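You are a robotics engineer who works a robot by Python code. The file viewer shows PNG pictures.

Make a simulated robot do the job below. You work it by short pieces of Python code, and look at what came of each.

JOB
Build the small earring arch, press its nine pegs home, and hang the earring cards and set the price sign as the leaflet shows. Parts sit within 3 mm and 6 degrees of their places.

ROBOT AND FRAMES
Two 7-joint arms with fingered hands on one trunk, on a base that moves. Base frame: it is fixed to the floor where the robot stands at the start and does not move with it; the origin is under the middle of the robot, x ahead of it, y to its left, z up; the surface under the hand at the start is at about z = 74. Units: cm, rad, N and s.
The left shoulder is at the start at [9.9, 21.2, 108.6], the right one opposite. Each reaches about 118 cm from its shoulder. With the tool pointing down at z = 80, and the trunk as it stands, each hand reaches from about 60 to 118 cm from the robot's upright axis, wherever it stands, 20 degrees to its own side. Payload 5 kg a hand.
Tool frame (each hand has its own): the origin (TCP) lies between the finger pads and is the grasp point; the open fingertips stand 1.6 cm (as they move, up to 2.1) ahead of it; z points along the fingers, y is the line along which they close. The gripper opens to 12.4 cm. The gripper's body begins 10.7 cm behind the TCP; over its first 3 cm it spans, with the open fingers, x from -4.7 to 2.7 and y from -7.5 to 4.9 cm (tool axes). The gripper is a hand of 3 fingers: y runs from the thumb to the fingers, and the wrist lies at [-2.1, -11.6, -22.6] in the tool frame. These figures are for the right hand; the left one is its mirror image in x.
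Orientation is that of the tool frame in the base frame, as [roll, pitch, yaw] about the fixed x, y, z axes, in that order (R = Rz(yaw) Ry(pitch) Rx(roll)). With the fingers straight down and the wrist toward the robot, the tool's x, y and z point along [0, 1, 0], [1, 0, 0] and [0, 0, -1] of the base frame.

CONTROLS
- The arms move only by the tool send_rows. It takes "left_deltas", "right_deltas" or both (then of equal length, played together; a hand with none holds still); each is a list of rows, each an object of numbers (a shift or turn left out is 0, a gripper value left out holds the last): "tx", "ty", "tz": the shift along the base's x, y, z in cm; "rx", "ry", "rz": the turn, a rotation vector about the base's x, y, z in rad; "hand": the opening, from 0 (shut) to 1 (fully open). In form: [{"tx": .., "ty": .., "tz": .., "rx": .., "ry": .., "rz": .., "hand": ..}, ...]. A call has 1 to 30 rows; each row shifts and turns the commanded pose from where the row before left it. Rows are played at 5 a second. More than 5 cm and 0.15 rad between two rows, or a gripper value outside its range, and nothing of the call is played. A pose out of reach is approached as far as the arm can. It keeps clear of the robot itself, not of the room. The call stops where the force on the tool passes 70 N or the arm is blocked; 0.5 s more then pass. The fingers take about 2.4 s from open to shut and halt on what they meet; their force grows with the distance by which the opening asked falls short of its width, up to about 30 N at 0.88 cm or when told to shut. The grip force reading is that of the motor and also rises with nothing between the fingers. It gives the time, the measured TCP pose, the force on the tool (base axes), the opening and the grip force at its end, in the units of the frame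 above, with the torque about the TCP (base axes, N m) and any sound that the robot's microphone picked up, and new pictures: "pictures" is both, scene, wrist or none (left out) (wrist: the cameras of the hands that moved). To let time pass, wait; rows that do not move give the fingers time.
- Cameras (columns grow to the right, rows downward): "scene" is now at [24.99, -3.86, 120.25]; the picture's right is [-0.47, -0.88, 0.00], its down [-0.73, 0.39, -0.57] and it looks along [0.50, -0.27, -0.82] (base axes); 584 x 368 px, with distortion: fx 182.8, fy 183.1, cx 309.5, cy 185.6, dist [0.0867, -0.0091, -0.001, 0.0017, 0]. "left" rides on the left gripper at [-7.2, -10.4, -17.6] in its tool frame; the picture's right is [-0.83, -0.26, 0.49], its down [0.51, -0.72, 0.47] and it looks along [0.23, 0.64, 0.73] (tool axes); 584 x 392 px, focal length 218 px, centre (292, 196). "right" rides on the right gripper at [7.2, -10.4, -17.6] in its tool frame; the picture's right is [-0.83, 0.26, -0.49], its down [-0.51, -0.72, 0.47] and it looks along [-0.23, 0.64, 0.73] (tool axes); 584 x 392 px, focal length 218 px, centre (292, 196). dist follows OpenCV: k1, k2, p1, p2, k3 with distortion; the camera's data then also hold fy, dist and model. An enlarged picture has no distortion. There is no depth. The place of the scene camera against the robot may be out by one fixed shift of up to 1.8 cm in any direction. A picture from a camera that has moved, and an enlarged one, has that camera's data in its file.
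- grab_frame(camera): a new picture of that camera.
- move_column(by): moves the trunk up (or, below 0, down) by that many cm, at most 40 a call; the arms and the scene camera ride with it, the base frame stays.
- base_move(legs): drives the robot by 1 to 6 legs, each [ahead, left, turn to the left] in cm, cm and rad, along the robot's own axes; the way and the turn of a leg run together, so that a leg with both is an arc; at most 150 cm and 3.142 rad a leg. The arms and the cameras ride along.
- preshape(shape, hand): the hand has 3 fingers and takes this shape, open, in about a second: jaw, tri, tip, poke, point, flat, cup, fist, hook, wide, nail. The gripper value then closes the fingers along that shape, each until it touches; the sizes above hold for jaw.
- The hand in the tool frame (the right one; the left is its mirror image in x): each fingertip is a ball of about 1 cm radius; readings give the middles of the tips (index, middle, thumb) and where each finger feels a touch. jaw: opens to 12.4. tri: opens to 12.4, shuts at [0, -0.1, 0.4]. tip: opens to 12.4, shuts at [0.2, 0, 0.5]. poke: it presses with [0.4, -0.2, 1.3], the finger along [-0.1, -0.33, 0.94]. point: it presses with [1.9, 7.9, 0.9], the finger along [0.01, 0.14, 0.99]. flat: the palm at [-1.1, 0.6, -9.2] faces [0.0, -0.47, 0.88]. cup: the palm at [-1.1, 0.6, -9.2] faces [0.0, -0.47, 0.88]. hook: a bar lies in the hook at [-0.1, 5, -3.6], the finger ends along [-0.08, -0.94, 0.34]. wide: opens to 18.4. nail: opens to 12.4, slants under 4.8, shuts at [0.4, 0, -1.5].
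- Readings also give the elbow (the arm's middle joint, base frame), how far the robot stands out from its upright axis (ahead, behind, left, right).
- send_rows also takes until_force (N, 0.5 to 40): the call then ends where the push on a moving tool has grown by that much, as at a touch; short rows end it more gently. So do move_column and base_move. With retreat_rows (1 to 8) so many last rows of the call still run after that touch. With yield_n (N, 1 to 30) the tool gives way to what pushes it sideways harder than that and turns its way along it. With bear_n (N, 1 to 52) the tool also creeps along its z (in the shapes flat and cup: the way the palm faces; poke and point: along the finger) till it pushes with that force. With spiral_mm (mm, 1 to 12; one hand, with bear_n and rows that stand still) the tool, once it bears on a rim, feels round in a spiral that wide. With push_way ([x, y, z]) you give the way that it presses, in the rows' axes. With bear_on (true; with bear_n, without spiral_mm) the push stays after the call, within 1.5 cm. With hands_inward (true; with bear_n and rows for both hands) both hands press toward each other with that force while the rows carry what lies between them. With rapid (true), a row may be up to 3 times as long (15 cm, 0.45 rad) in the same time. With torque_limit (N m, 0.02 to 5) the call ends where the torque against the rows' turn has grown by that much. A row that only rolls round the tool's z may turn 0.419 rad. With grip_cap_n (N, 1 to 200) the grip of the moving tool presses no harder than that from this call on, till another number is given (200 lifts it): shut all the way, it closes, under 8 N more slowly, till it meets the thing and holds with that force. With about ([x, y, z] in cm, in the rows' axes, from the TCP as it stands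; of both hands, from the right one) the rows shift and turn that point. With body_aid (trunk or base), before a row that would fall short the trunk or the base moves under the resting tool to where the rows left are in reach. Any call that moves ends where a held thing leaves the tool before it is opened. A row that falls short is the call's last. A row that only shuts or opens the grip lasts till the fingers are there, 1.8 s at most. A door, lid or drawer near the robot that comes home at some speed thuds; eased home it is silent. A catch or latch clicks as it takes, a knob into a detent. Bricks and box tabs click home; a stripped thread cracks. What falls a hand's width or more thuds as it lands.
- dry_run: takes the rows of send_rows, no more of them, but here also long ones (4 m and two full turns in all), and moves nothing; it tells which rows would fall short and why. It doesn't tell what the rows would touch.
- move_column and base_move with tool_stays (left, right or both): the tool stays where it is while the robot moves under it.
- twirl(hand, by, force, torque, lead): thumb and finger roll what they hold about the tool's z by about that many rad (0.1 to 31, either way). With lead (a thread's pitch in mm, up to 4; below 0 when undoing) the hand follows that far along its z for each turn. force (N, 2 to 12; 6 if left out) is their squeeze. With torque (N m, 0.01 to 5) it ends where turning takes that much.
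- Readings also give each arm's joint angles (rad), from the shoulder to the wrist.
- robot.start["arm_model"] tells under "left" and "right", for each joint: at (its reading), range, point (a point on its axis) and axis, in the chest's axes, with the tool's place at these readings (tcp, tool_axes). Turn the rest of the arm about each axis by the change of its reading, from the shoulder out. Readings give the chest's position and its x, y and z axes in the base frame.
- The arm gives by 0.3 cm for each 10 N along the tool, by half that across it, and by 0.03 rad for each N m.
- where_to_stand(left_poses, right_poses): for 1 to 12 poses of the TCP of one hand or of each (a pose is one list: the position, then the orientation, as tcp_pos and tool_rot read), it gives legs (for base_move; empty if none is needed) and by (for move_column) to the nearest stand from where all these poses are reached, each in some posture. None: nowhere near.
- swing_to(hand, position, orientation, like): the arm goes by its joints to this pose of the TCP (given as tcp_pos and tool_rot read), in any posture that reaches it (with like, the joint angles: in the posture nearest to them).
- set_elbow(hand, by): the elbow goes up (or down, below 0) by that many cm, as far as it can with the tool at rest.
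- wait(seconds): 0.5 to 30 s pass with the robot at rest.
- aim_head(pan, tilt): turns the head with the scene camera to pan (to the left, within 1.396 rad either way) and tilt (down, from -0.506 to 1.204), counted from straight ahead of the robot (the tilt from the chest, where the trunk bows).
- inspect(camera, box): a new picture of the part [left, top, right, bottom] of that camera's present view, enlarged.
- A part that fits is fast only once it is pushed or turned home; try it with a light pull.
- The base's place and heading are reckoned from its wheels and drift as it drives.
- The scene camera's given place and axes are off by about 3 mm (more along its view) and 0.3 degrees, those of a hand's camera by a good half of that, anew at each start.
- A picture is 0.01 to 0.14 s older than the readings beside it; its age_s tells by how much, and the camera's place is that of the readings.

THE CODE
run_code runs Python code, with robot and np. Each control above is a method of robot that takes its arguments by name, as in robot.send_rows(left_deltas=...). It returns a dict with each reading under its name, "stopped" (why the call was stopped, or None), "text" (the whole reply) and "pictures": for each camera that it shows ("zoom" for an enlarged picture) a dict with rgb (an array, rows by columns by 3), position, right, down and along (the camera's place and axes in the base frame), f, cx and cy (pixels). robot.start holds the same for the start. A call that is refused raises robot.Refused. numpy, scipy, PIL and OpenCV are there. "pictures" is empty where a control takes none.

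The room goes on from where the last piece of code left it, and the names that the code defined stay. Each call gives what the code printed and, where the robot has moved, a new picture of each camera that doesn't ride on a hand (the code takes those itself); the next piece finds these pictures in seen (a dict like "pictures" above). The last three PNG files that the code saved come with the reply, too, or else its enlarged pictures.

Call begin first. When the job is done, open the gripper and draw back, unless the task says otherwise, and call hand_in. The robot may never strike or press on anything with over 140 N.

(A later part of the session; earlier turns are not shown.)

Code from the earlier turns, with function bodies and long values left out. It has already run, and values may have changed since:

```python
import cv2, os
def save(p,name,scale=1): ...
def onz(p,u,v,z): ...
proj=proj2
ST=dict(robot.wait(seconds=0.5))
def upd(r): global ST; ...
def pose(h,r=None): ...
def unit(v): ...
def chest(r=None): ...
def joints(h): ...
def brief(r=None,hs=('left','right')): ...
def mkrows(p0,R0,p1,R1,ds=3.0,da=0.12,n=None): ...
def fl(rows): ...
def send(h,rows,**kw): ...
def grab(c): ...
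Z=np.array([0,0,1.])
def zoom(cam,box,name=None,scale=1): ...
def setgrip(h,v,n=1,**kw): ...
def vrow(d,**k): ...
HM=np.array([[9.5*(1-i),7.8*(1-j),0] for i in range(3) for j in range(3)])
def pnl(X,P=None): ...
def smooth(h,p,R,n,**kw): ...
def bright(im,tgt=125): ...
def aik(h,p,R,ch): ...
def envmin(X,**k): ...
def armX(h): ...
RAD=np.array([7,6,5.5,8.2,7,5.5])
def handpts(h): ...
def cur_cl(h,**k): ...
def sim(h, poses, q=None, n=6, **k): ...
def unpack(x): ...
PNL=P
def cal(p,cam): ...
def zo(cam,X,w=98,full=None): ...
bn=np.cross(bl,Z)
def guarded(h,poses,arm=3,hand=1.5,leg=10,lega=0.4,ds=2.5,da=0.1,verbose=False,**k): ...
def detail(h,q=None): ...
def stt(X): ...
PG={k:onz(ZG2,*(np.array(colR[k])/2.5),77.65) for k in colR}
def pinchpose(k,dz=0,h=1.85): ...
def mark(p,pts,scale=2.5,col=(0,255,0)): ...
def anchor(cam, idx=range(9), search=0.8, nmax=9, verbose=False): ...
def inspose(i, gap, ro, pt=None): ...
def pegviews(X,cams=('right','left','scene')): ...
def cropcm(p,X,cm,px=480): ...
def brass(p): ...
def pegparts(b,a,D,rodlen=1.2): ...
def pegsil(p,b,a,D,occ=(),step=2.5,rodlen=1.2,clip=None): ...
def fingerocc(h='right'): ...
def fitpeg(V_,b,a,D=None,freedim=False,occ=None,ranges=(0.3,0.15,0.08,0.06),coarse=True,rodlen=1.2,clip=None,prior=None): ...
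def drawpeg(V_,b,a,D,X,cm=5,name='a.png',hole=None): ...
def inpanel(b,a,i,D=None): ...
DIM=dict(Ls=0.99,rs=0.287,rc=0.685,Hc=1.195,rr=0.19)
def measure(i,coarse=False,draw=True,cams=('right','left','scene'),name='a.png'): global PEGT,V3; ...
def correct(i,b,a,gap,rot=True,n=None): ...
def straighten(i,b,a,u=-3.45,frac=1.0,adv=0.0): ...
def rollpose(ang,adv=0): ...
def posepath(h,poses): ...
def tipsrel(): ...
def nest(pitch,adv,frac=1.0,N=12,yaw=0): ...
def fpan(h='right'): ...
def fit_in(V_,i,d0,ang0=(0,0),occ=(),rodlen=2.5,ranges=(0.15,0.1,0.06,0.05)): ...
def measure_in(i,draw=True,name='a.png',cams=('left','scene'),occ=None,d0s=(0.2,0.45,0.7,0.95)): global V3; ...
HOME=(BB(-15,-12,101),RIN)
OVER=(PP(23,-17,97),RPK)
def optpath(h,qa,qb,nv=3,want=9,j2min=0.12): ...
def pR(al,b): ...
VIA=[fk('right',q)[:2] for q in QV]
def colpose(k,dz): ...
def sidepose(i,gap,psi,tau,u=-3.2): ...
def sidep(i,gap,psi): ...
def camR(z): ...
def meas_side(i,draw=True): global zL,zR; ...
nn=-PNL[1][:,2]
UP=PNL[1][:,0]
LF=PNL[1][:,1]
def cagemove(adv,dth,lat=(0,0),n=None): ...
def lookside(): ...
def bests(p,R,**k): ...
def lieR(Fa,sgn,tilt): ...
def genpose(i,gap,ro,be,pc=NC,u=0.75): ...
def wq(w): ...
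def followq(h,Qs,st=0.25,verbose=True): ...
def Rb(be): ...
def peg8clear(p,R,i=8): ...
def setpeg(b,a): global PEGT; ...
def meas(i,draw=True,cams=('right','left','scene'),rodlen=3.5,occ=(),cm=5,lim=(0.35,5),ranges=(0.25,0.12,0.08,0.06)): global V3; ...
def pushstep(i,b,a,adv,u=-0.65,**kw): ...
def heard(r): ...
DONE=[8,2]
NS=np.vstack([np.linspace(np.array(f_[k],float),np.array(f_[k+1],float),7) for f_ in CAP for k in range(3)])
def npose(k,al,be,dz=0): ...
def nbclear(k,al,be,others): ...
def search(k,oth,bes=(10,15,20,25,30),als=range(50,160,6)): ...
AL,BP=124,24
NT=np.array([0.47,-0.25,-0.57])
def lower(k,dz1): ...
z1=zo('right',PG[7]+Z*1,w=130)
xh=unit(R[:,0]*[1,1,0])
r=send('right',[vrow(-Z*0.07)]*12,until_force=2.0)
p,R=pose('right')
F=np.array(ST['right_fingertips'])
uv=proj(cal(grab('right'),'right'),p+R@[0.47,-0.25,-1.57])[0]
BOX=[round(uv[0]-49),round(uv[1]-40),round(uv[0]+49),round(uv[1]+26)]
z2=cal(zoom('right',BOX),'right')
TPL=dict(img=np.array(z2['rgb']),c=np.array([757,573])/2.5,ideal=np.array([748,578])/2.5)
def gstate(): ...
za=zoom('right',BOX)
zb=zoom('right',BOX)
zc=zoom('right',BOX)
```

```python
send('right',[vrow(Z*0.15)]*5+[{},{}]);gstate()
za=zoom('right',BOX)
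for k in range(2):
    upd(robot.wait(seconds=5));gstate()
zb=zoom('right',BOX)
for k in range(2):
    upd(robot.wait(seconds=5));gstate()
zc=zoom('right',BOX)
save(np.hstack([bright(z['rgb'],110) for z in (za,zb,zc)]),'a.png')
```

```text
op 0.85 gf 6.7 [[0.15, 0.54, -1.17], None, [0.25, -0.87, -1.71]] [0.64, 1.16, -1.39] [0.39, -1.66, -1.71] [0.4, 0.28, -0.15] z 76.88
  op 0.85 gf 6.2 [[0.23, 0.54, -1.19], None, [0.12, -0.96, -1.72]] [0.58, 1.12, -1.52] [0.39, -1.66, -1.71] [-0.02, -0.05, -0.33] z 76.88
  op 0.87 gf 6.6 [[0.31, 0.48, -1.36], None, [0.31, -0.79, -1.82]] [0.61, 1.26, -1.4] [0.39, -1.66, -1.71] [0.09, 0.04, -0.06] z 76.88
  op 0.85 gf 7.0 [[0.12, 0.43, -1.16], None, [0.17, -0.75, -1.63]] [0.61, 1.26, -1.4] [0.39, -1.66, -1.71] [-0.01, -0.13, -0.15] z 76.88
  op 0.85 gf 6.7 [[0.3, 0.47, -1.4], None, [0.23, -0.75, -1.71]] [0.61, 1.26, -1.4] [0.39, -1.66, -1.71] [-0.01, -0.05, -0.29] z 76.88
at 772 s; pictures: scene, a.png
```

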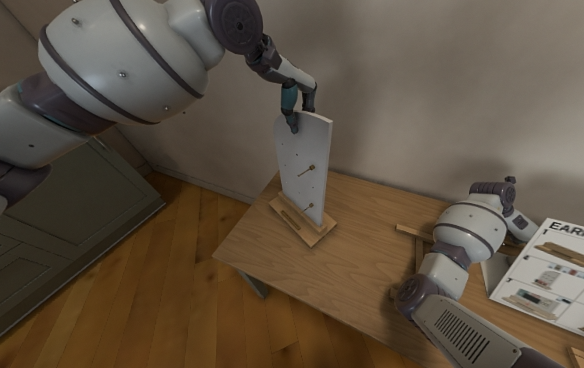

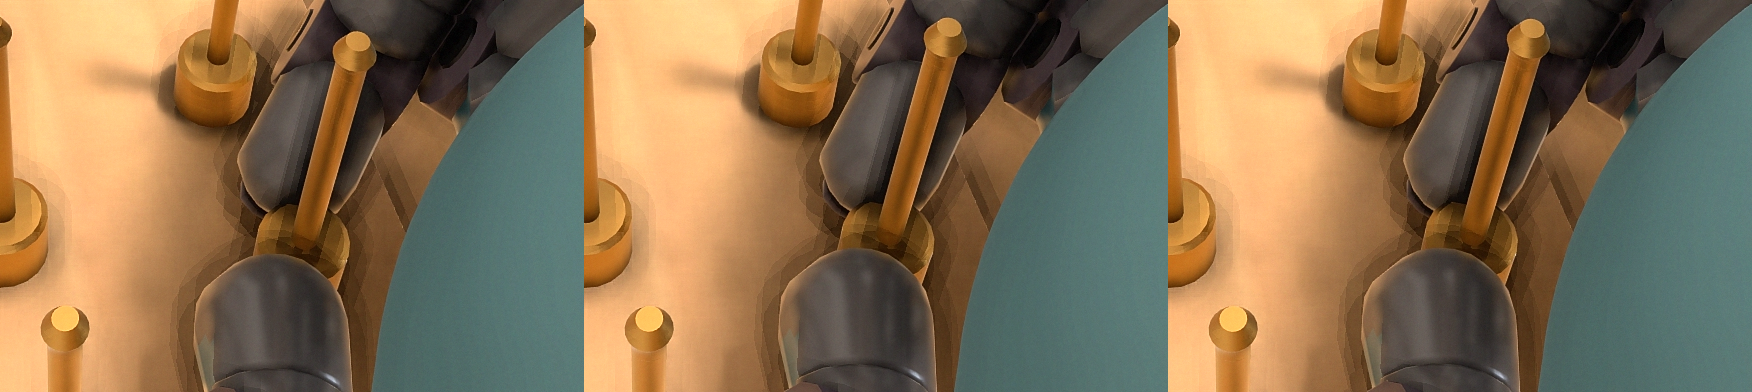

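```python
def carry_back():
    p,R=pose('right');smooth('right',p+Z*7.5,R,10);gstate()
    guarded('right',[OVER]+VIA[::-1]+[HOME],leg=14,lega=0.5,arm=3,hand=1.5);gstate()
a24=np.array([-np.sin(np.radians(24)),0,np.cos(np.radians(24))])
PEGT=dict(a=a24,b=np.array([0.25,-0.2,-1.6])+a24*1.1)
def seatclear(p,R):
    W=np.vstack([NS,handpts('right')[[0,1,5,6]]]);X_=W[:,:3]@R.T+p;m=99
    for i in DONE:
        S_=np.array([pnl(HM[i]+[0,0,w_]) for w_ in np.linspace(0,6,13)]);m=min(m,(np.linalg.norm(X_[:,None]-S_[None],axis=2).min(1)-W[:,3]-0.3).min())
    return round(float(m),1)
carry_back()
RO=np.radians(85)
print([seatclear(*inspose(6,g,RO)) for g in (8,4,2,0)],sim('right',[inspose(6,9,RO),inspose(6,0,RO)],pegs=False))
guarded('right',[inspose(6,9,RO),inspose(6,2.5,RO)],pegs=False,hand=1.0);gstate()
p,R=pose('right');b0=p+R@PEGT['b'];a0=R@PEGT['a'];V3=pegviews(b0-a0*1.5)
drawpeg(V3,b0,a0,DIM,b0-a0*1.5,9,hole=6)
```

```text
op 0.85 gf 6.5 [[0.26, 0.44, -1.33], None, [0.32, -0.87, -1.68]] [0.61, 1.26, -1.4] [0.39, -1.66, -1.71] None z 84.38
  op 0.79 gf 9.8 [[0.38, 0.49, -1.44], None, [0.16, -0.85, -1.69]] [0.59, 1.23, -1.46] [0.39, -1.66, -1.71] None z 100.77
[9.9, 9.2, 9.1, 9.0] {'arm': 8.5, 'hand': 1.2, 'mg': 0.28, 'err': 0.0, 'q': array([ 0.64, -0.03, -0.76,  1.69, -0.77, -1.32, -0.35])}
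  op 0.58 gf 6.9 [[0.4, 0.49, -1.53], None, [0.26, -0.81, -1.7]] [0.64, 1.23, -1.39] [0.4, -1.6, -1.58] None z 90.11
at 798 s; pictures: scene, a.png
```

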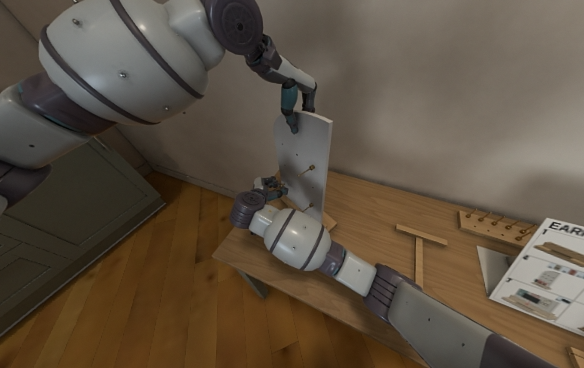

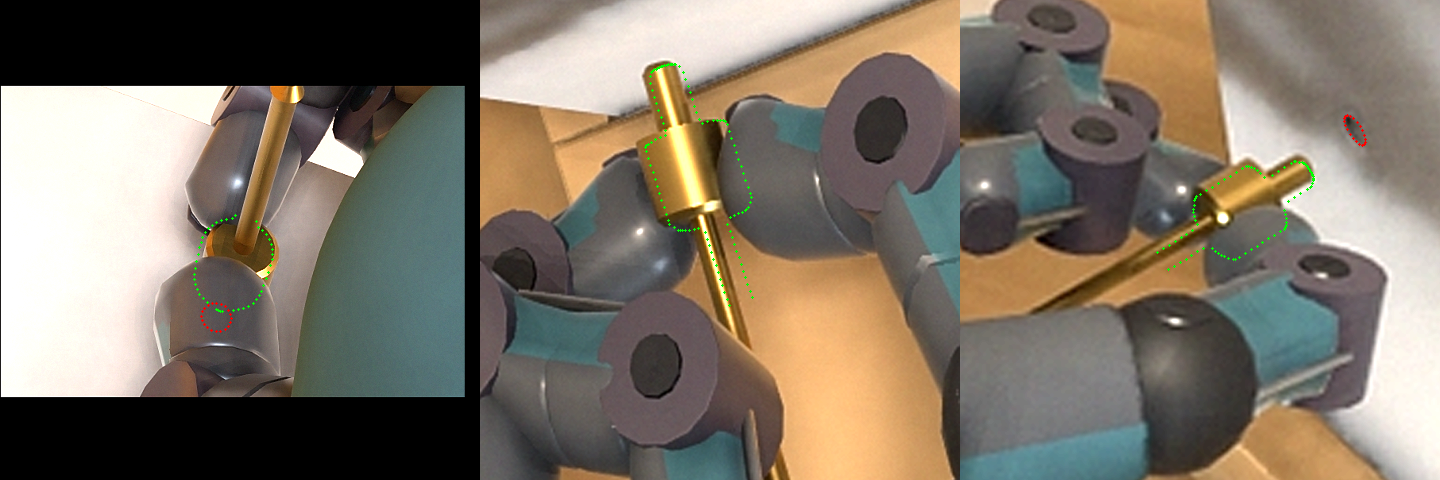

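```python
PEGT['b']=PEGT['b']+[-0.05,0.15,0]
b,a,tip,ang=meas(6,rodlen=4.0,cm=8,lim=(0.5,8),ranges=(0.3,0.15,0.08,0.06));print(PEGT)
```

```text
tip up 0.143 left -0.237 gap 1.319 tilt [ 0.3 -2.8] res 0.013 n [172, 179, 85] dev 0.09 2.9 True
{'a': array([-0.41, -0.05,  0.91]), 'b': array([-0.31, -0.12, -0.59])}
at 798 s; pictures: a.png
```

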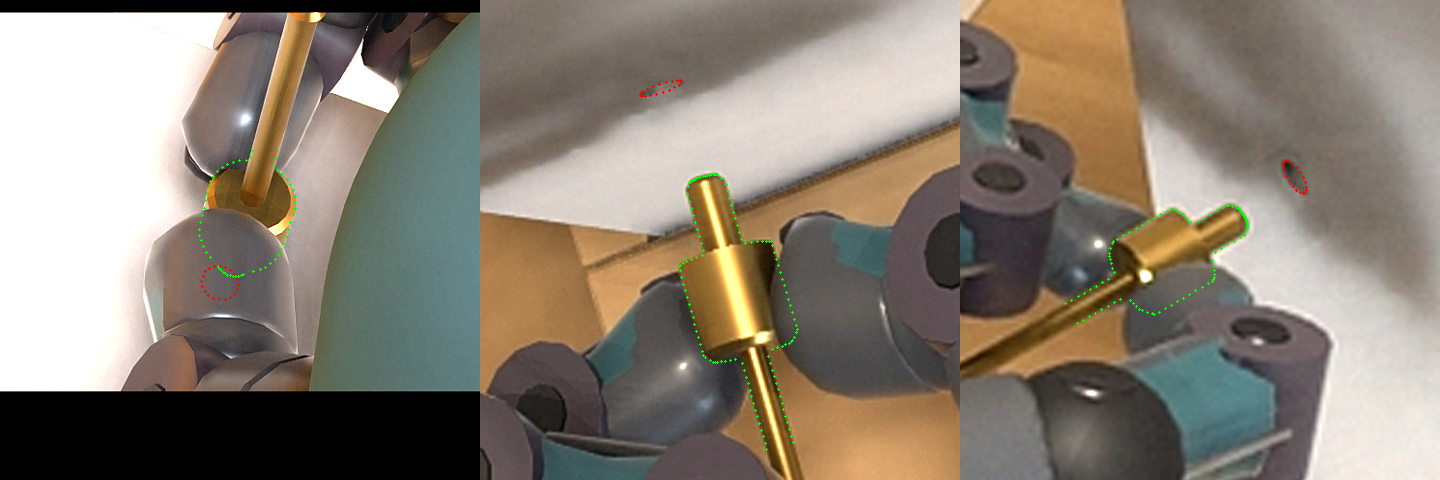

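```python
def align(i,b,a,cams=('right','left','scene')):
    correct(i,b,a,0.5);b,a,tip,ang=meas(i,draw=False,rodlen=4.0,cams=cams)
    correct(i,b,a,0.15,rot=max(abs(ang))>1.5);b,a,tip,ang=meas(i,draw=False,rodlen=4.0,cams=cams)
    for k in range(3):
        if np.hypot(tip[0],tip[1])<0.1 and tip[2]<0.3: break
        correct(i,b,a,0.15,rot=False);b,a,tip,ang=meas(i,draw=False,rodlen=4.0,cams=cams)
    d=-tip[0]*UP-tip[1]*LF
    r=send('right',[vrow(d/2)]*2+[vrow(nn*0.05)]*int(round((tip[2]+0.25)/0.05))+[{},{},{}]);print('F',fpan(),ST['right_grip_force'])
    return meas(i,rodlen=4.0,cams=cams,lim=(0.45,6))
b,a,tip,ang=align(6,b,a)
```

```text
tip up -0.008 left 0.112 gap 0.586 tilt [ 0.3 -0.3] res 0.012 n [176, 173, 83] dev 0.13 0.4 True
  tip up -0.001 left -0.003 gap 0.122 tilt [ 0.1 -0.2] res 0.013 n [174, 166, 84] dev 0.18 0.3 True
F [-2.3  3.2  0.6] 14.9
  tip up 0.019 left -0.013 gap -0.064 tilt [-1.8 -1. ] res 0.012 n [176, 144, 70] dev 0.16 2.1 True
at 802 s; pictures: scene, a.png
```

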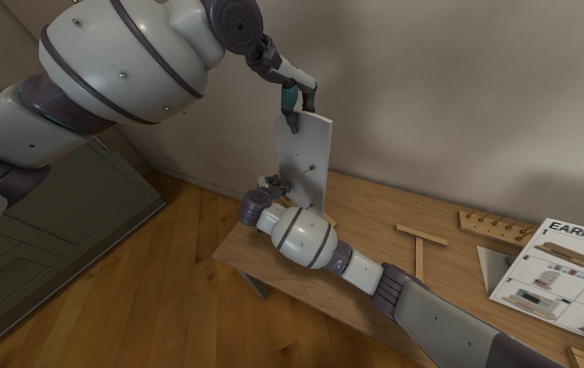

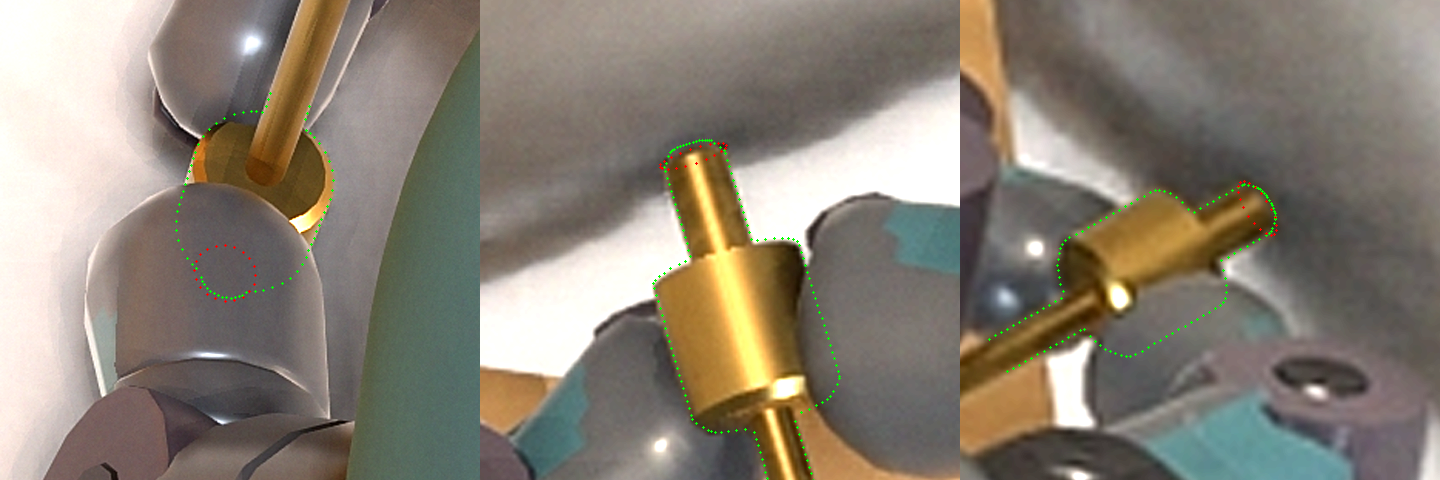

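```python
def armseat():
    X_,_=armX('right');m=99
    for i in DONE:
        S_=np.array([pnl(HM[i]+[0,0,w_]) for w_ in np.linspace(0,6,7)]);m=min(m,(np.linalg.norm(X_[:,None]-S_[None],axis=2).min(1)-RAD).min())
    return round(float(m),1)
print(armseat(),cur_cl('right',pegs=False),seatclear(*pose('right')),ST.get('right_touch'),ST['right_moment'])
def pushf(adv,gain=0.03):
    f=fpan();d=(UP*f[0]+LF*f[1])*gain+nn*adv;n=max(2,int(round(adv/0.05)))
    r=send('right',[vrow(d/n)]*n+[{},{},{}]);print('F',fpan(),ST['right_grip_force'],ST['right_opening'],ST.get('right_touch'),heard(r));return r
pushf(0.2)
b,a,tip,ang=meas(6,rodlen=4.0,lim=(0.45,6))
```

```text
5.9 (5.8, 2.2) 8.9 [[0.23, 0.53, -0.91], None, [0.18, -0.75, -1.6]] [-0.02, -0.02, -0.01]
F [-1.   1.3  1.4] 15.1 0.7 [[0.18, 0.47, -1.2], None, [0.19, -0.83, -1.51]] []
  tip up 0.013 left -0.018 gap -0.172 tilt [-0.7 -2.6] res 0.012 n [182, 142, 64] dev 0.17 2.0 True
at 804 s; pictures: scene, a.png
```

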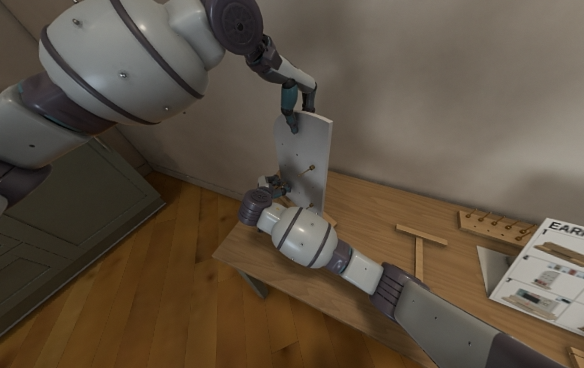

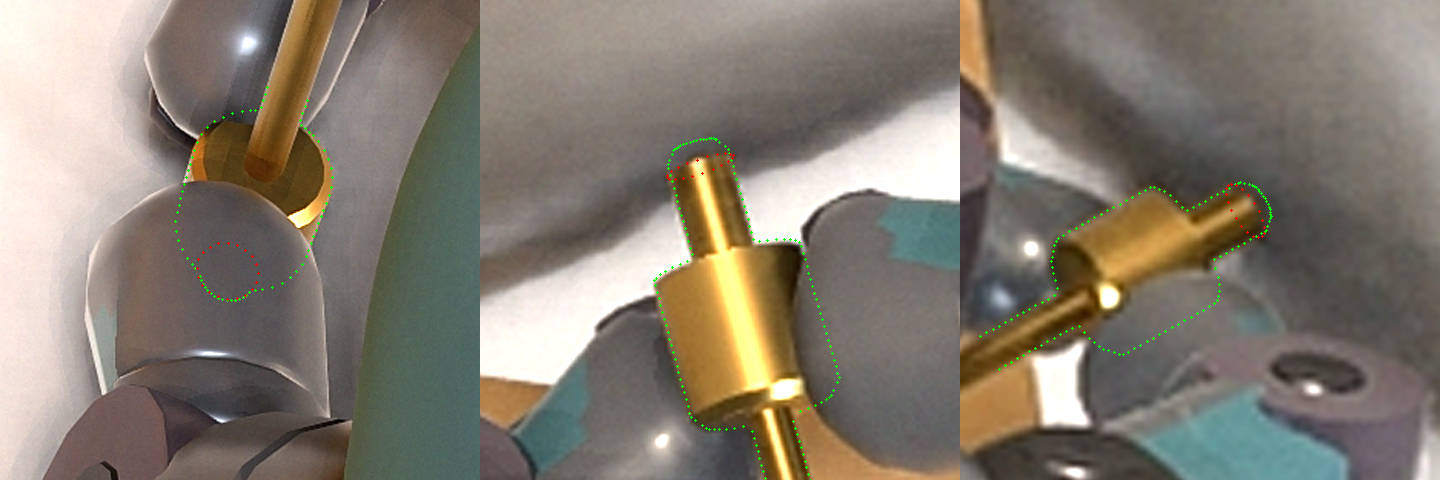

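```python
def drive(i,b,a,nmax=6,fmax=12):
    for k in range(nmax):
        r=pushstep(i,b,a,0.25,u=-0.9);hd=heard(r)
        b,a,tip,ang=meas(i,rodlen=4.0,lim=(0.45,6))
        if hd or fpan()[2]>fmax or tip[2]<-0.95: break
    return b,a,tip,hd
b,a,tip,hd=drive(6,b,a)
```

```text
F [-1.1  2.6  3.8] 15.2 0.71 [[0.25, 0.54, -1.23], None, [0.16, -0.76, -1.61]] []
  tip up 0.015 left -0.013 gap -0.318 tilt [-0.7 -2.6] res 0.012 n [184, 137, 62] dev 0.07 0.1 True
F [-0.5  4.1  4.8] 15.2 0.76 [[0.14, 0.41, -1.22], None, [0.13, -0.69, -1.69]] []
  tip up 0.010 left -0.010 gap -0.441 tilt [ 0.9 -2.3] res 0.012 n [185, 129, 57] dev 0.10 1.5 True
F [-1.1  0.8  7.7] 14.8 0.85 [[0.43, 0.52, -1.57], None, [0.25, -0.71, -1.83]] []
  tip up 0.009 left -0.005 gap -0.562 tilt [-0.4 -0.1] res 0.011 n [179, 123, 55] dev 0.12 2.5 True
F [-2.2  1.4 10.4] 15.2 0.89 [[0.44, 0.49, -1.63], None, [0.28, -0.7, -1.85]] []
  tip up 0.004 left 0.011 gap -0.639 tilt [-2.6  1. ] res 0.013 n [174, 112, 58] dev 0.10 2.4 True
F [-0.2  1.7 11.8] 15.0 0.9 [[0.44, 0.49, -1.67], None, [0.27, -0.98, -1.51]] []
  tip up 0.009 left 0.003 gap -0.756 tilt [-0.8  1. ] res 0.013 n [176, 115, 56] dev 0.18 1.7 True
F [-0.6 -0.1 16. ] 15.3 0.91 [[0.36, 0.49, -1.53], None, [0.09, -1.06, -1.39]] []
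  tip up 0.003 left -0.001 gap -0.761 tilt [-1.5  0.5] res 0.013 n [178, 114, 56] dev 0.05 0.7 True
at 814 s; pictures: scene, a.png
```

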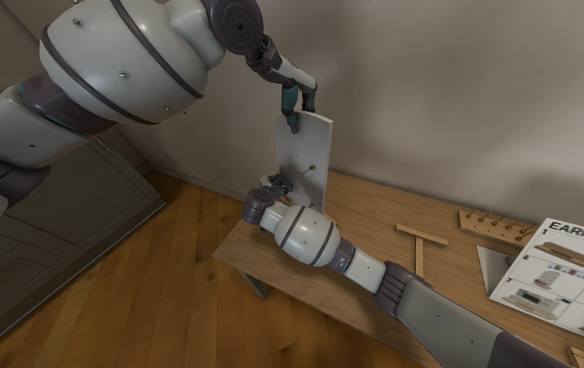

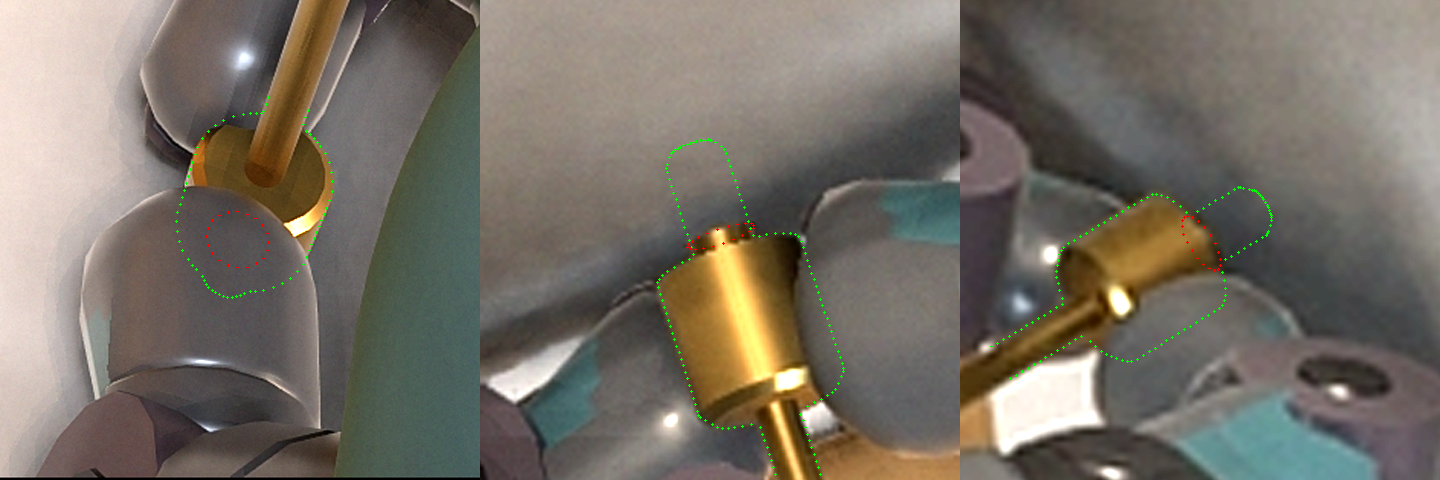

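```python
def finish(i):
    f=fpan();send('right',[vrow(-nn*max(0.05,f[2]*0.055)/4)]*4+[{},{}]);print('eased',fpan())
    setgrip('right',0.15,2);print('open',ST['right_opening'],fpan())
    p,R=pose('right');F=np.array(ST['right_fingertips']);v=PNL[1].T@(p+R@(F[0]+F[2])/2-pnl(HM[i]));print('mid',v)
    send('right',[vrow((-nn*(2.95-v[2])-UP*v[0]*0.7-LF*v[1]*0.7)/6)]*6+[{}])
    setgrip('right',0.04,2)
    p,R=pose('right');F=np.array(ST['right_fingertips']);v=PNL[1].T@(p+R@(F[0]+F[2])/2-pnl(HM[i]));print('mid',v,ST['right_opening'],ST.get('right_touch'),fpan())
    ok=False
    for k in range(8):
        r=send('right',[vrow(nn*0.075)]*4+[{},{}]);f=fpan();print(f,heard(r))
        if heard(r): ok=True;break
        if f[2]>14: break
    if ok: r=send('right',[vrow(nn*0.07)]*2+[{},{}]);print(fpan())
    return ok
def leave(i):
    send('right',[vrow(-nn*0.3)]*4+[{}]);setgrip('right',0.17,1)
    send('right',[vrow(-nn*1.0)]*6+[{}]);print(fpan(),heard(ST))
    return measure_in(i,occ=(),d0s=(0.95,))
ok=finish(6)
if ok: leave(6)
else: measure_in(6,occ=(),d0s=(0.7,0.95))
```

```text
eased [2.8 0.1 1.7]
open 1.93 [0.5 0.3 1.1]
mid [-0.54  0.06  1.13]
mid [-0.23 -0.12  2.94] 0.35 None [-0.1  0.2 -0.1]
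[-0.2  0.1  0.1] []
[-0.6 -0.5  4. ] []
[ 0.2 -1.7  7.6] []
[ 0.2 -2.7 10.7] ['heard: snap']
[-1.1 -2.7 12.8]
[ 0.1  0.2 -0.2] []
  IN depth 0.990 tilt [-2.3  1.8] off [ 0. -0.] inliers 78.0
at 830 s; pictures: scene, a.png
```

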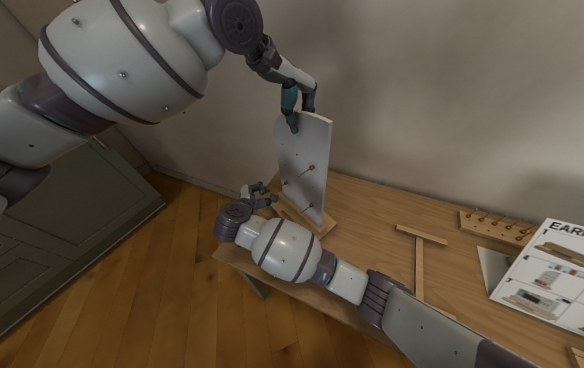

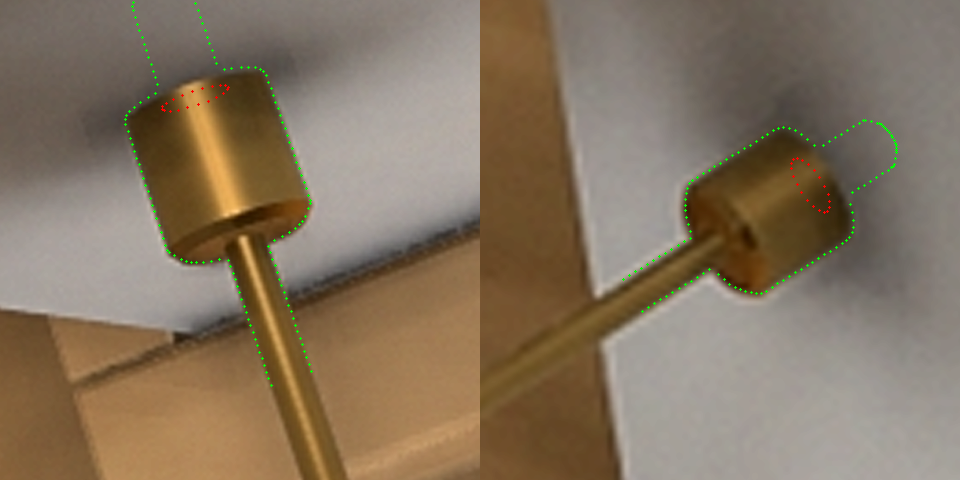

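```python
DONE=[8,2,6];REM=[8,0,1,2,3,4]
def collaroff(draw=True):
    z=cal(zoom('right',BOX),'right');c0=np.round(TPL['c']).astype(int)
    def g(im):
        im=np.asarray(im).astype(np.float32);return cv2.GaussianBlur(im,(0,0),1.0)
    t=g(TPL['img'])[c0[1]-45:c0[1]+55,c0[0]-58:c0[0]+52];m=cv2.matchTemplate(g(z['rgb']),t,cv2.TM_CCOEFF_NORMED)
    m[:max(0,c0[1]-45-50)]=-1;m[c0[1]-45+50:]=-1;m[:,:c0[0]-58-60]=-1;m[:,c0[0]-58+60:]=-1
    _,mx,_,loc=cv2.minMaxLoc(m);uv=TPL['c']+np.array(loc)-[c0[0]-58,c0[1]-45]
    p,R=pose('right');zt=(p+R@[0.47,-0.25,-1.57])[2]+0.15
    d=onz(z,*uv,zt)-onz(z,*TPL['ideal'],zt)
    if draw:
        im=cv2.resize(bright(z['rgb'],110),None,fx=1.5,fy=1.5);cv2.circle(im,tuple((uv*1.5).astype(int).tolist()),4,(0,255,0),-1);cv2.circle(im,tuple((TPL['ideal']*1.5).astype(int).tolist()),3,(255,0,0),-1);save(im,'a.png')
    print('  ncc',round(mx,2),'off',np.round(d,2));return d,mx
def touchdown(n=24):
    r=robot.send_rows(right_deltas=fl([vrow(-Z*0.08)]*n),until_force=2.0);upd(r);p,R=pose('right')
    print('  touch',bool(r['stopped']),ST.get('right_touch'),'ballz',round((p+R@[0.47,-0.25,-1.57])[2],2));return r
def fetch(k):
    p,R=pose('right');guarded('right',[(p-bn*3,R),HOME],arm=2,hand=0.5)
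    guarded('right',VIA+[OVER],leg=14,lega=0.5,arm=4,hand=3)
    setgrip('right',0.19,0)
    nb=nbclear(k,AL,BP,[j for j in REM if j!=k]);o=sim('right',[npose(k,AL,BP,7),npose(k,AL,BP,0)]);print('nb',round(nb,2),o)
    if nb<0.5 or o['arm']<2.5 or o['hand']<1.0: raise RuntimeError('tight')
    guarded('right',[npose(k,AL,BP,7)],arm=2.5,hand=1.0)
    p,R=pose('right');r=lower(k,0.6)
    if r['stopped']: raise RuntimeError('hit on the way down')
    print(cur_cl('right'));settle()
def settle():
    touchdown();d,mx=collaroff()
    for it in range(3):
        if mx<0.6: raise RuntimeError('no match')
        if np.linalg.norm(d)<0.12: break
        send('right',[vrow(Z*0.2),vrow(Z*0.05+d/2),vrow(d/2),{}]);touchdown(12);d,mx=collaroff()
fetch(8)
```

```text
nb 1.24 {'arm': 0.7, 'hand': 1.8, 'mg': 0.22, 'err': 0.0, 'q': array([ 0.69,  0.16,  0.92,  1.39, -0.93, -1.48,  1.84])}
Traceback (most recent call last):
  File "code201", line 33, in <module>
    fetch(8)
    ~~~~~^^^
  File "code201", line 22, in fetch
    if nb<0.5 or o['arm']<2.5 or o['hand']<1.0: raise RuntimeError('tight')
                                                ^^^^^^^^^^^^^^^^^^^^^^^^^^^
RuntimeError: tight
at 851 s; pictures: scene
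```

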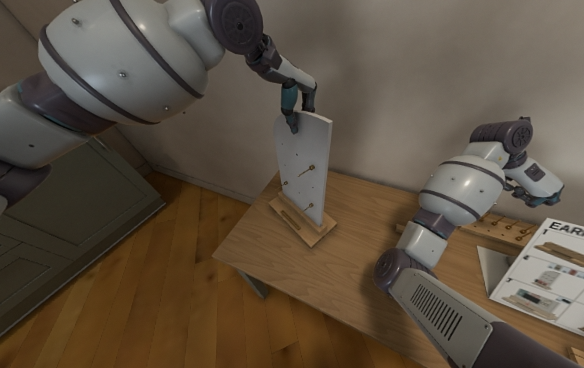

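```python
ch=chest();q=joints('right');print(q,ST['right_elbow'])
for al in (124,128):
    p,R=npose(8,al,BP,0);Q,mg,X=aik('right',p,R,ch);cl=(envmin(X)-RAD)
    j=np.where((np.abs(Q[:,5]-q[5])<1.2)&(np.abs(Q[:,2]-q[2])<1.8)&(mg>0.1))[0]
    for i in j[::2]: print(al,np.round(Q[i],2),round(mg[i],2),np.round(cl[i],1),np.round(X[i,1],0))
```

```text
[ 0.83  0.04  0.7   1.77 -1.14 -1.83  1.62] [34.73, -15.7, 93.81]
124 [ 0.39  1.13 -0.41  1.39  0.57 -1.7   2.89] 0.11 [34.  23.4 10.3 -4.3 -3.6  5.2] [ 28. -59. 112.]
124 [ 0.35  1.07 -0.28  1.39  0.48 -1.73  2.83] 0.17 [32.9 21.1 10.2 -4.3 -3.6  5.2] [ 27. -58. 110.]
124 [ 0.32  1.01 -0.18  1.39  0.39 -1.76  2.77] 0.23 [31.9 18.8 10.  -4.4 -3.5  5.2] [ 26. -57. 107.]
124 [ 0.3   0.94 -0.08  1.39  0.3  -1.78  2.7 ] 0.22 [31.  16.8  9.8 -4.5 -3.4  5.2] [ 25. -56. 105.]
124 [ 0.3   0.88  0.    1.39  0.21 -1.8   2.63] 0.21 [30.3 15.1  9.6 -4.6 -3.2  5.2] [ 24. -54. 103.]
124 [ 0.3   0.81  0.08  1.39  0.11 -1.81  2.56] 0.19 [29.8 13.7  9.3 -4.8 -3.   5.2] [ 24. -53. 101.]
124 [ 0.31  0.75  0.16  1.39  0.02 -1.82  2.49] 0.19 [29.5 12.9  9.  -5.  -2.8  5.2] [ 23. -51.  99.]
124 [ 0.33  0.69  0.23  1.39 -0.08 -1.81  2.42] 0.19 [29.3 12.6  8.7 -5.1 -2.5  5.2] [ 23. -48.  97.]
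124 [ 0.35  0.62  0.3   1.39 -0.17 -1.81  2.35] 0.2 [29.3 13.1  8.3 -5.  -2.2  5.2] [ 23. -46.  95.]
124 [ 0.38  0.56  0.37  1.39 -0.27 -1.79  2.28] 0.22 [28.5 13.7  7.9 -4.6 -1.8  5.2] [ 23. -44.  94.]
124 [ 0.41  0.5   0.44  1.39 -0.36 -1.77  2.21] 0.24 [27.8 12.5  7.8 -4.  -1.4  5.2] [ 24. -41.  93.]
124 [ 0.44  0.45  0.5   1.39 -0.45 -1.74  2.15] 0.27 [27.2 11.1  8.  -3.1 -1.   5.2] [ 24. -39.  92.]
124 [ 0.47  0.39  0.57  1.39 -0.54 -1.71  2.09] 0.3 [26.8  9.8  8.4 -2.2 -0.6  5.2] [ 25. -36.  91.]
124 [ 0.51  0.34  0.64  1.39 -0.62 -1.67  2.03] 0.34 [26.5  9.1  7.8 -1.2 -0.1  5.2] [ 26. -34.  91.]
124 [ 0.56  0.29  0.71  1.39 -0.71 -1.63  1.97] 0.38 [26.3  8.7  7.5 -0.2  0.4  5.2] [ 27. -31.  90.]
124 [ 0.6   0.24  0.78  1.39 -0.79 -1.58  1.92] 0.43 [26.3  8.5  7.5  0.9  0.8  5.2] [ 28. -28.  90.]
124 [ 0.65  0.2   0.85  1.39 -0.87 -1.53  1.88] 0.48 [26.4  8.5  7.7  1.9  1.3  5.2] [ 29. -26.  91.]
124 [ 0.7   0.16  0.93  1.39 -0.94 -1.48  1.83] 0.53 [26.5  8.8  8.1  3.   1.8  5.2] [ 31. -24.  91.]
124 [ 0.75  0.12  1.    1.39 -1.01 -1.42  1.79] 0.52 [26.7  9.4  8.7  4.   2.2  5.2] [ 32. -21.  92.]
124 [ 0.81  0.09  1.08  1.39 -1.09 -1.36  1.76] 0.49 [27.1 10.3  9.4  4.9  2.6  5.2] [ 34. -19.  93.]
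124 [ 0.87  0.06  1.16  1.39 -1.16 -1.3   1.73] 0.46 [27.6 11.5 10.3  5.8  3.   5.2] [ 35. -17.  94.]
124 [ 0.93  0.04  1.24  1.39 -1.23 -1.23  1.7 ] 0.44 [28.2 13.1 11.4  6.6  3.4  5.2] [ 37. -16.  96.]
124 [ 0.99  0.02  1.32  1.39 -1.3  -1.16  1.68] 0.42 [28.6 15.  12.6  7.3  3.7  5.2] [ 39. -14.  97.]
124 [ 1.05  0.    1.4   1.39 -1.37 -1.1   1.66] 0.41 [27.4 17.1 14.   7.9  4.   5.2] [ 41. -13.  99.]
124 [ 1.12 -0.    1.48  1.39 -1.44 -1.03  1.65] 0.4 [26.3 16.9 15.5  8.4  4.2  5.2] [ 42. -12. 101.]
124 [ 1.18 -0.01  1.57  1.39 -1.52 -0.96  1.64] 0.39 [25.5 15.5 17.   8.9  4.4  5.2] [ 44. -11. 103.]
124 [ 1.24 -0.01  1.65  1.39 -1.59 -0.89  1.64] 0.4 [24.8 14.5 18.7  9.2  4.6  5.2] [ 46. -11. 105.]
124 [ 1.31  0.    1.73  1.39 -1.68 -0.82  1.64] 0.4 [24.1 13.8 20.4  9.4  4.6  5.2] [ 47. -11. 108.]
124 [ 1.37  0.02  1.81  1.39 -1.76 -0.75  1.66] 0.42 [23.6 13.5 22.2  9.4  4.7  5.2] [ 49. -11. 110.]
124 [ 1.43  0.03  1.89  1.39 -1.86 -0.69  1.68] 0.43 [23.3 13.6 24.   9.4  4.7  5.2] [ 50. -11. 112.]
128 [ 0.39  1.06 -0.32  1.35  0.51 -1.76  2.88] 0.12 [33.  21.1  9.4 -5.2 -2.7  6.2] [ 28. -58. 110.]
128 [ 0.36  1.   -0.21  1.35  0.42 -1.79  2.82] 0.18 [32.  19.   9.2 -5.3 -2.6  6.2] [ 27. -57. 107.]
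128 [ 0.34  0.94 -0.11  1.35  0.33 -1.82  2.75] 0.19 [31.2 17.   9.  -5.4 -2.5  6.2] [ 26. -55. 105.]
128 [ 0.34  0.88 -0.02  1.35  0.23 -1.84  2.68] 0.17 [30.5 15.4  8.8 -5.5 -2.3  6.2] [ 25. -54. 103.]
128 [ 0.34  0.82  0.06  1.35  0.13 -1.85  2.62] 0.16 [30.  14.1  8.5 -5.7 -2.1  6.2] [ 25. -52. 101.]
128 [ 0.35  0.75  0.14  1.35  0.03 -1.85  2.54] 0.15 [29.7 13.3  8.2 -5.8 -1.9  6.2] [ 25. -50.  99.]
128 [ 0.36  0.69  0.21  1.35 -0.07 -1.85  2.47] 0.16 [29.6 13.1  7.9 -5.9 -1.7  6.2] [ 24. -48.  97.]
128 [ 0.38  0.63  0.28  1.35 -0.17 -1.84  2.4 ] 0.16 [29.5 13.6  7.5 -5.6 -1.4  6.2] [ 24. -46.  96.]
128 [ 0.4   0.57  0.35  1.35 -0.26 -1.83  2.33] 0.18 [28.7 14.   7.2 -5.  -1.   6.2] [ 25. -44.  94.]
128 [ 0.43  0.51  0.42  1.35 -0.36 -1.81  2.27] 0.2 [28.  12.6  7.1 -4.2 -0.6  6.2] [ 25. -41.  93.]
128 [ 0.46  0.46  0.49  1.35 -0.45 -1.78  2.2 ] 0.23 [27.4 11.   7.3 -3.3 -0.3  6.2] [ 25. -39.  92.]
128 [ 0.5   0.4   0.56  1.35 -0.55 -1.75  2.14] 0.26 [27.   9.8  7.9 -2.3  0.2  6.2] [ 26. -36.  91.]
128 [ 0.54  0.35  0.63  1.35 -0.64 -1.71  2.09] 0.3 [26.7  9.2  8.1 -1.2  0.6  6.2] [ 27. -34.  91.]
128 [ 0.58  0.3   0.7   1.35 -0.72 -1.67  2.03] 0.34 [26.6  8.8  7.8 -0.1  1.   6.2] [ 28. -31.  91.]
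128 [ 0.62  0.25  0.77  1.35 -0.8  -1.62  1.98] 0.39 [26.6  8.7  7.9  0.9  1.5  6.2] [ 29. -29.  91.]
128 [ 0.67  0.21  0.85  1.35 -0.89 -1.57  1.94] 0.44 [26.5  8.8  8.1  2.   1.9  6.2] [ 30. -26.  91.]
128 [ 0.72  0.17  0.92  1.35 -0.96 -1.52  1.9 ] 0.49 [26.6  9.1  8.5  3.   2.4  6.2] [ 32. -24.  92.]
128 [ 0.77  0.13  1.    1.35 -1.04 -1.46  1.86] 0.53 [26.9  9.8  9.   4.   2.8  6.2] [ 33. -22.  92.]
128 [ 0.82  0.1   1.07  1.35 -1.12 -1.4   1.83] 0.5 [27.2 10.8  9.8  4.9  3.2  6.2] [ 35. -20.  93.]
128 [ 0.88  0.07  1.15  1.35 -1.19 -1.34  1.8 ] 0.47 [27.7 12.  10.7  5.8  3.6  6.2] [ 36. -18.  95.]
128 [ 0.94  0.05  1.23  1.35 -1.26 -1.27  1.78] 0.45 [28.3 13.5 11.7  6.6  3.9  6.2] [ 38. -16.  96.]
128 [ 1.    0.03  1.31  1.35 -1.34 -1.21  1.76] 0.43 [28.6 15.3 12.9  7.3  4.2  6.2] [ 39. -15.  98.]
128 [ 1.06  0.02  1.4   1.35 -1.41 -1.14  1.74] 0.42 [27.4 17.4 14.3  7.9  4.5  6.2] [ 41. -13.  99.]
128 [ 1.12  0.01  1.48  1.35 -1.49 -1.07  1.73] 0.41 [26.5 17.1 15.7  8.4  4.7  6.2] [ 43. -13. 101.]
128 [ 1.19  0.01  1.56  1.35 -1.56 -1.01  1.73] 0.41 [25.7 15.8 17.3  8.8  4.9  6.2] [ 44. -12. 103.]
128 [ 1.25  0.01  1.64  1.35 -1.65 -0.94  1.73] 0.41 [25.  14.9 18.9  9.1  5.   6.2] [ 46. -11. 106.]
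128 [ 1.31  0.02  1.73  1.35 -1.73 -0.87  1.74] 0.42 [24.3 14.2 20.6  9.3  5.1  6.2] [ 47. -11. 108.]
128 [ 1.38  0.03  1.81  1.35 -1.82 -0.8   1.76] 0.43 [23.8 14.  22.3  9.4  5.1  6.2] [ 49. -11. 110.]
128 [ 1.44  0.05  1.89  1.35 -1.92 -0.74  1.79] 0.45 [23.5 14.1 23.7  9.4  5.2  6.2] [ 50. -11. 112.]
128 [ 1.49  0.07  1.97  1.35 -2.04 -0.68  1.83] 0.47 [23.3 14.6 23.4  9.4  5.2  6.2] [ 51. -12. 115.]
at 851 s; pictures: none, as the robot has not moved
```

```python
r=upd(robot.set_elbow(hand='right',by=9));print(joints('right'),ST['right_elbow'],cur_cl('right'))
def descend(k):
    nb=nbclear(k,AL,BP,[j for j in REM if j!=k]);o=sim('right',[npose(k,AL,BP,7),npose(k,AL,BP,0)]);print('nb',round(nb,2),o)
    if nb<0.5 or o['arm']<2.0 or o['hand']<1.0: raise RuntimeError('tight')
    guarded('right',[npose(k,AL,BP,7)],arm=2.0,hand=1.0,leg=7,verbose=True)
    o=sim('right',[npose(k,AL,BP,0)]);print(o)
    if o['arm']<2.0: raise RuntimeError('tight')
    r=lower(k,0.6)
    if r['stopped']: raise RuntimeError('hit on the way down')
    print(cur_cl('right'));settle()
descend(8)
```

```text
[ 1.11 -0.19  1.05  1.77 -1.44 -1.45  1.52] [39.38, -2.69, 101.9] (10.8, 4.4)
nb 1.24 {'arm': 2.8, 'hand': 1.7, 'mg': 0.24, 'err': 0.0, 'q': array([ 0.94,  0.03,  1.26,  1.38, -1.24, -1.22,  1.7 ])}
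   [ 0.94 -0.05  0.97  1.7  -1.25 -1.55  1.57] (11.8, 1.7) pred 11.7
   [ 0.87  0.04  0.99  1.61 -1.14 -1.53  1.62] (6.6, 3.5) pred 7.0
Traceback (most recent call last):
  File "code203", line 11, in <module>
    descend(8)
    ~~~~~~~^^^
  File "code203", line 5, in descend
    guarded('right',[npose(k,AL,BP,7)],arm=2.0,hand=1.0,leg=7,verbose=True)
    ~~~~~~~^^^^^^^^^^^^^^^^^^^^^^^^^^^^^^^^^^^^^^^^^^^^^^^^^^^^^^^^^^^^^^^^
  File "code85", line 6, in guarded
    if o['arm']<arm or o['hand']<hand: raise RuntimeError('tight '+str(o))
                                       ^^^^^^^^^^^^^^^^^^^^^^^^^^^^^^^^^^^
RuntimeError: tight {'arm': 1.7, 'hand': 4.4, 'mg': 0.46, 'err': 0.0, 'q': array([ 0.84,  0.09,  1.04,  1.5 , -1.09, -1.45,  1.65])}
at 854 s; pictures: scene
```

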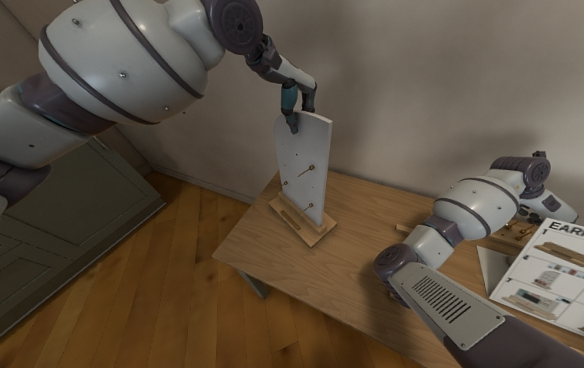

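```python
print(RAD)
AL=129;print(nbclear(8,AL,BP,[0,1,2,3,4]))
def elb(target=103):
    z=ST['right_elbow'][2]
    if z<target-2: upd(robot.set_elbow(hand='right',by=float(target-z)))
elb(106);print(joints('right'),ST['right_elbow'],cur_cl('right'))
print(sim('right',[npose(8,AL,BP,7)]),sim('right',[npose(8,AL,BP,7),npose(8,AL,BP,0)]))
guarded('right',[npose(8,AL,BP,7)],arm=2.0,hand=1.0,leg=7,verbose=True)
elb(104);print(joints('right'),ST['right_elbow'],cur_cl('right'))
p,R=pose('right');zr=zo('right',PG[8]+Z*3,w=170)
save(mark(zr,[PG[k] for k in (8,3,4,2)]+[PG[k]+Z*4.85 for k in (8,3,4,2)],2),'a.png')
```

```text
[7.  6.  5.5 8.2 7.  5.5]
0.8968085784653457
[ 1.22 -0.11  1.4   1.61 -1.49 -1.13  1.51] [43.79, -6.06, 105.35] (8.4, 3.4)
{'arm': 4.6, 'hand': 4.0, 'mg': 0.31, 'err': 0.0, 'q': array([ 1.19, -0.01,  1.44,  1.46, -1.5 , -1.14,  1.64])} {'arm': 4.3, 'hand': 3.6, 'mg': 0.31, 'err': 0.0, 'q': array([ 1.12,  0.01,  1.47,  1.34, -1.49, -1.09,  1.76])}
   [ 1.11  0.01  1.35  1.46 -1.42 -1.22  1.65] (4.4, 5.0) pred 4.6
[ 1.18 -0.01  1.44  1.46 -1.5  -1.14  1.64] [44.07, -10.87, 103.37] (4.7, 5.2)
at 858 s; pictures: scene, a.png
```

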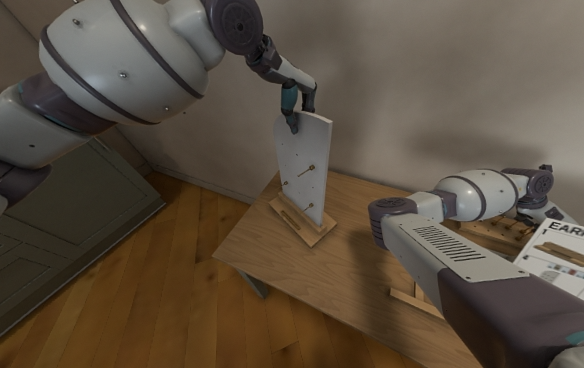

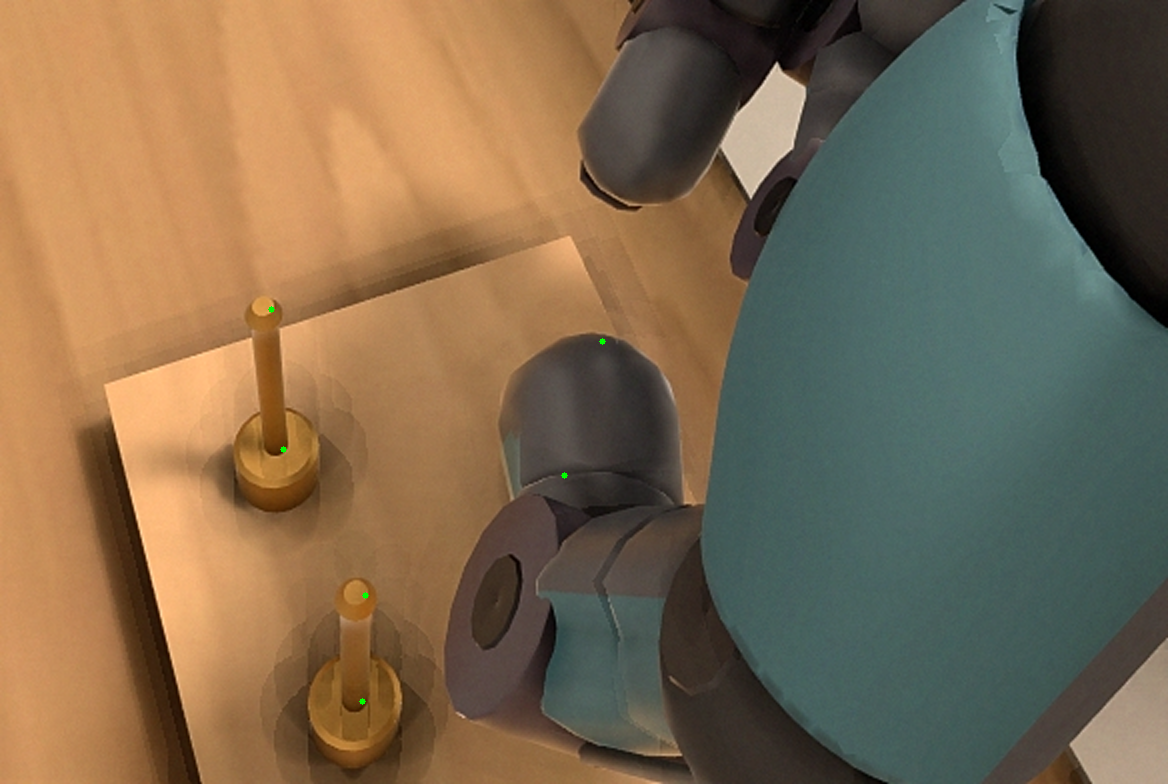

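```python
r=lower(8,0.6)
if r['stopped']: raise RuntimeError('hit')
print(cur_cl('right'),joints('right'));settle();print(cur_cl('right'),joints('right'))
```

```text
(4.8, 4.1) [ 1.12  0.02  1.47  1.34 -1.5  -1.1   1.76]
  touch True [None, None, [-0.24, -1.49, -0.69]] ballz 77.41
  ncc 0.91 off [0.1  0.08 0.  ]
  touch True None ballz 77.51
  ncc 0.96 off [0.   0.02 0.  ]
(5.0, 3.6) [ 1.12  0.02  1.47  1.33 -1.49 -1.1   1.77]
at 866 s; pictures: scene, a.png
```

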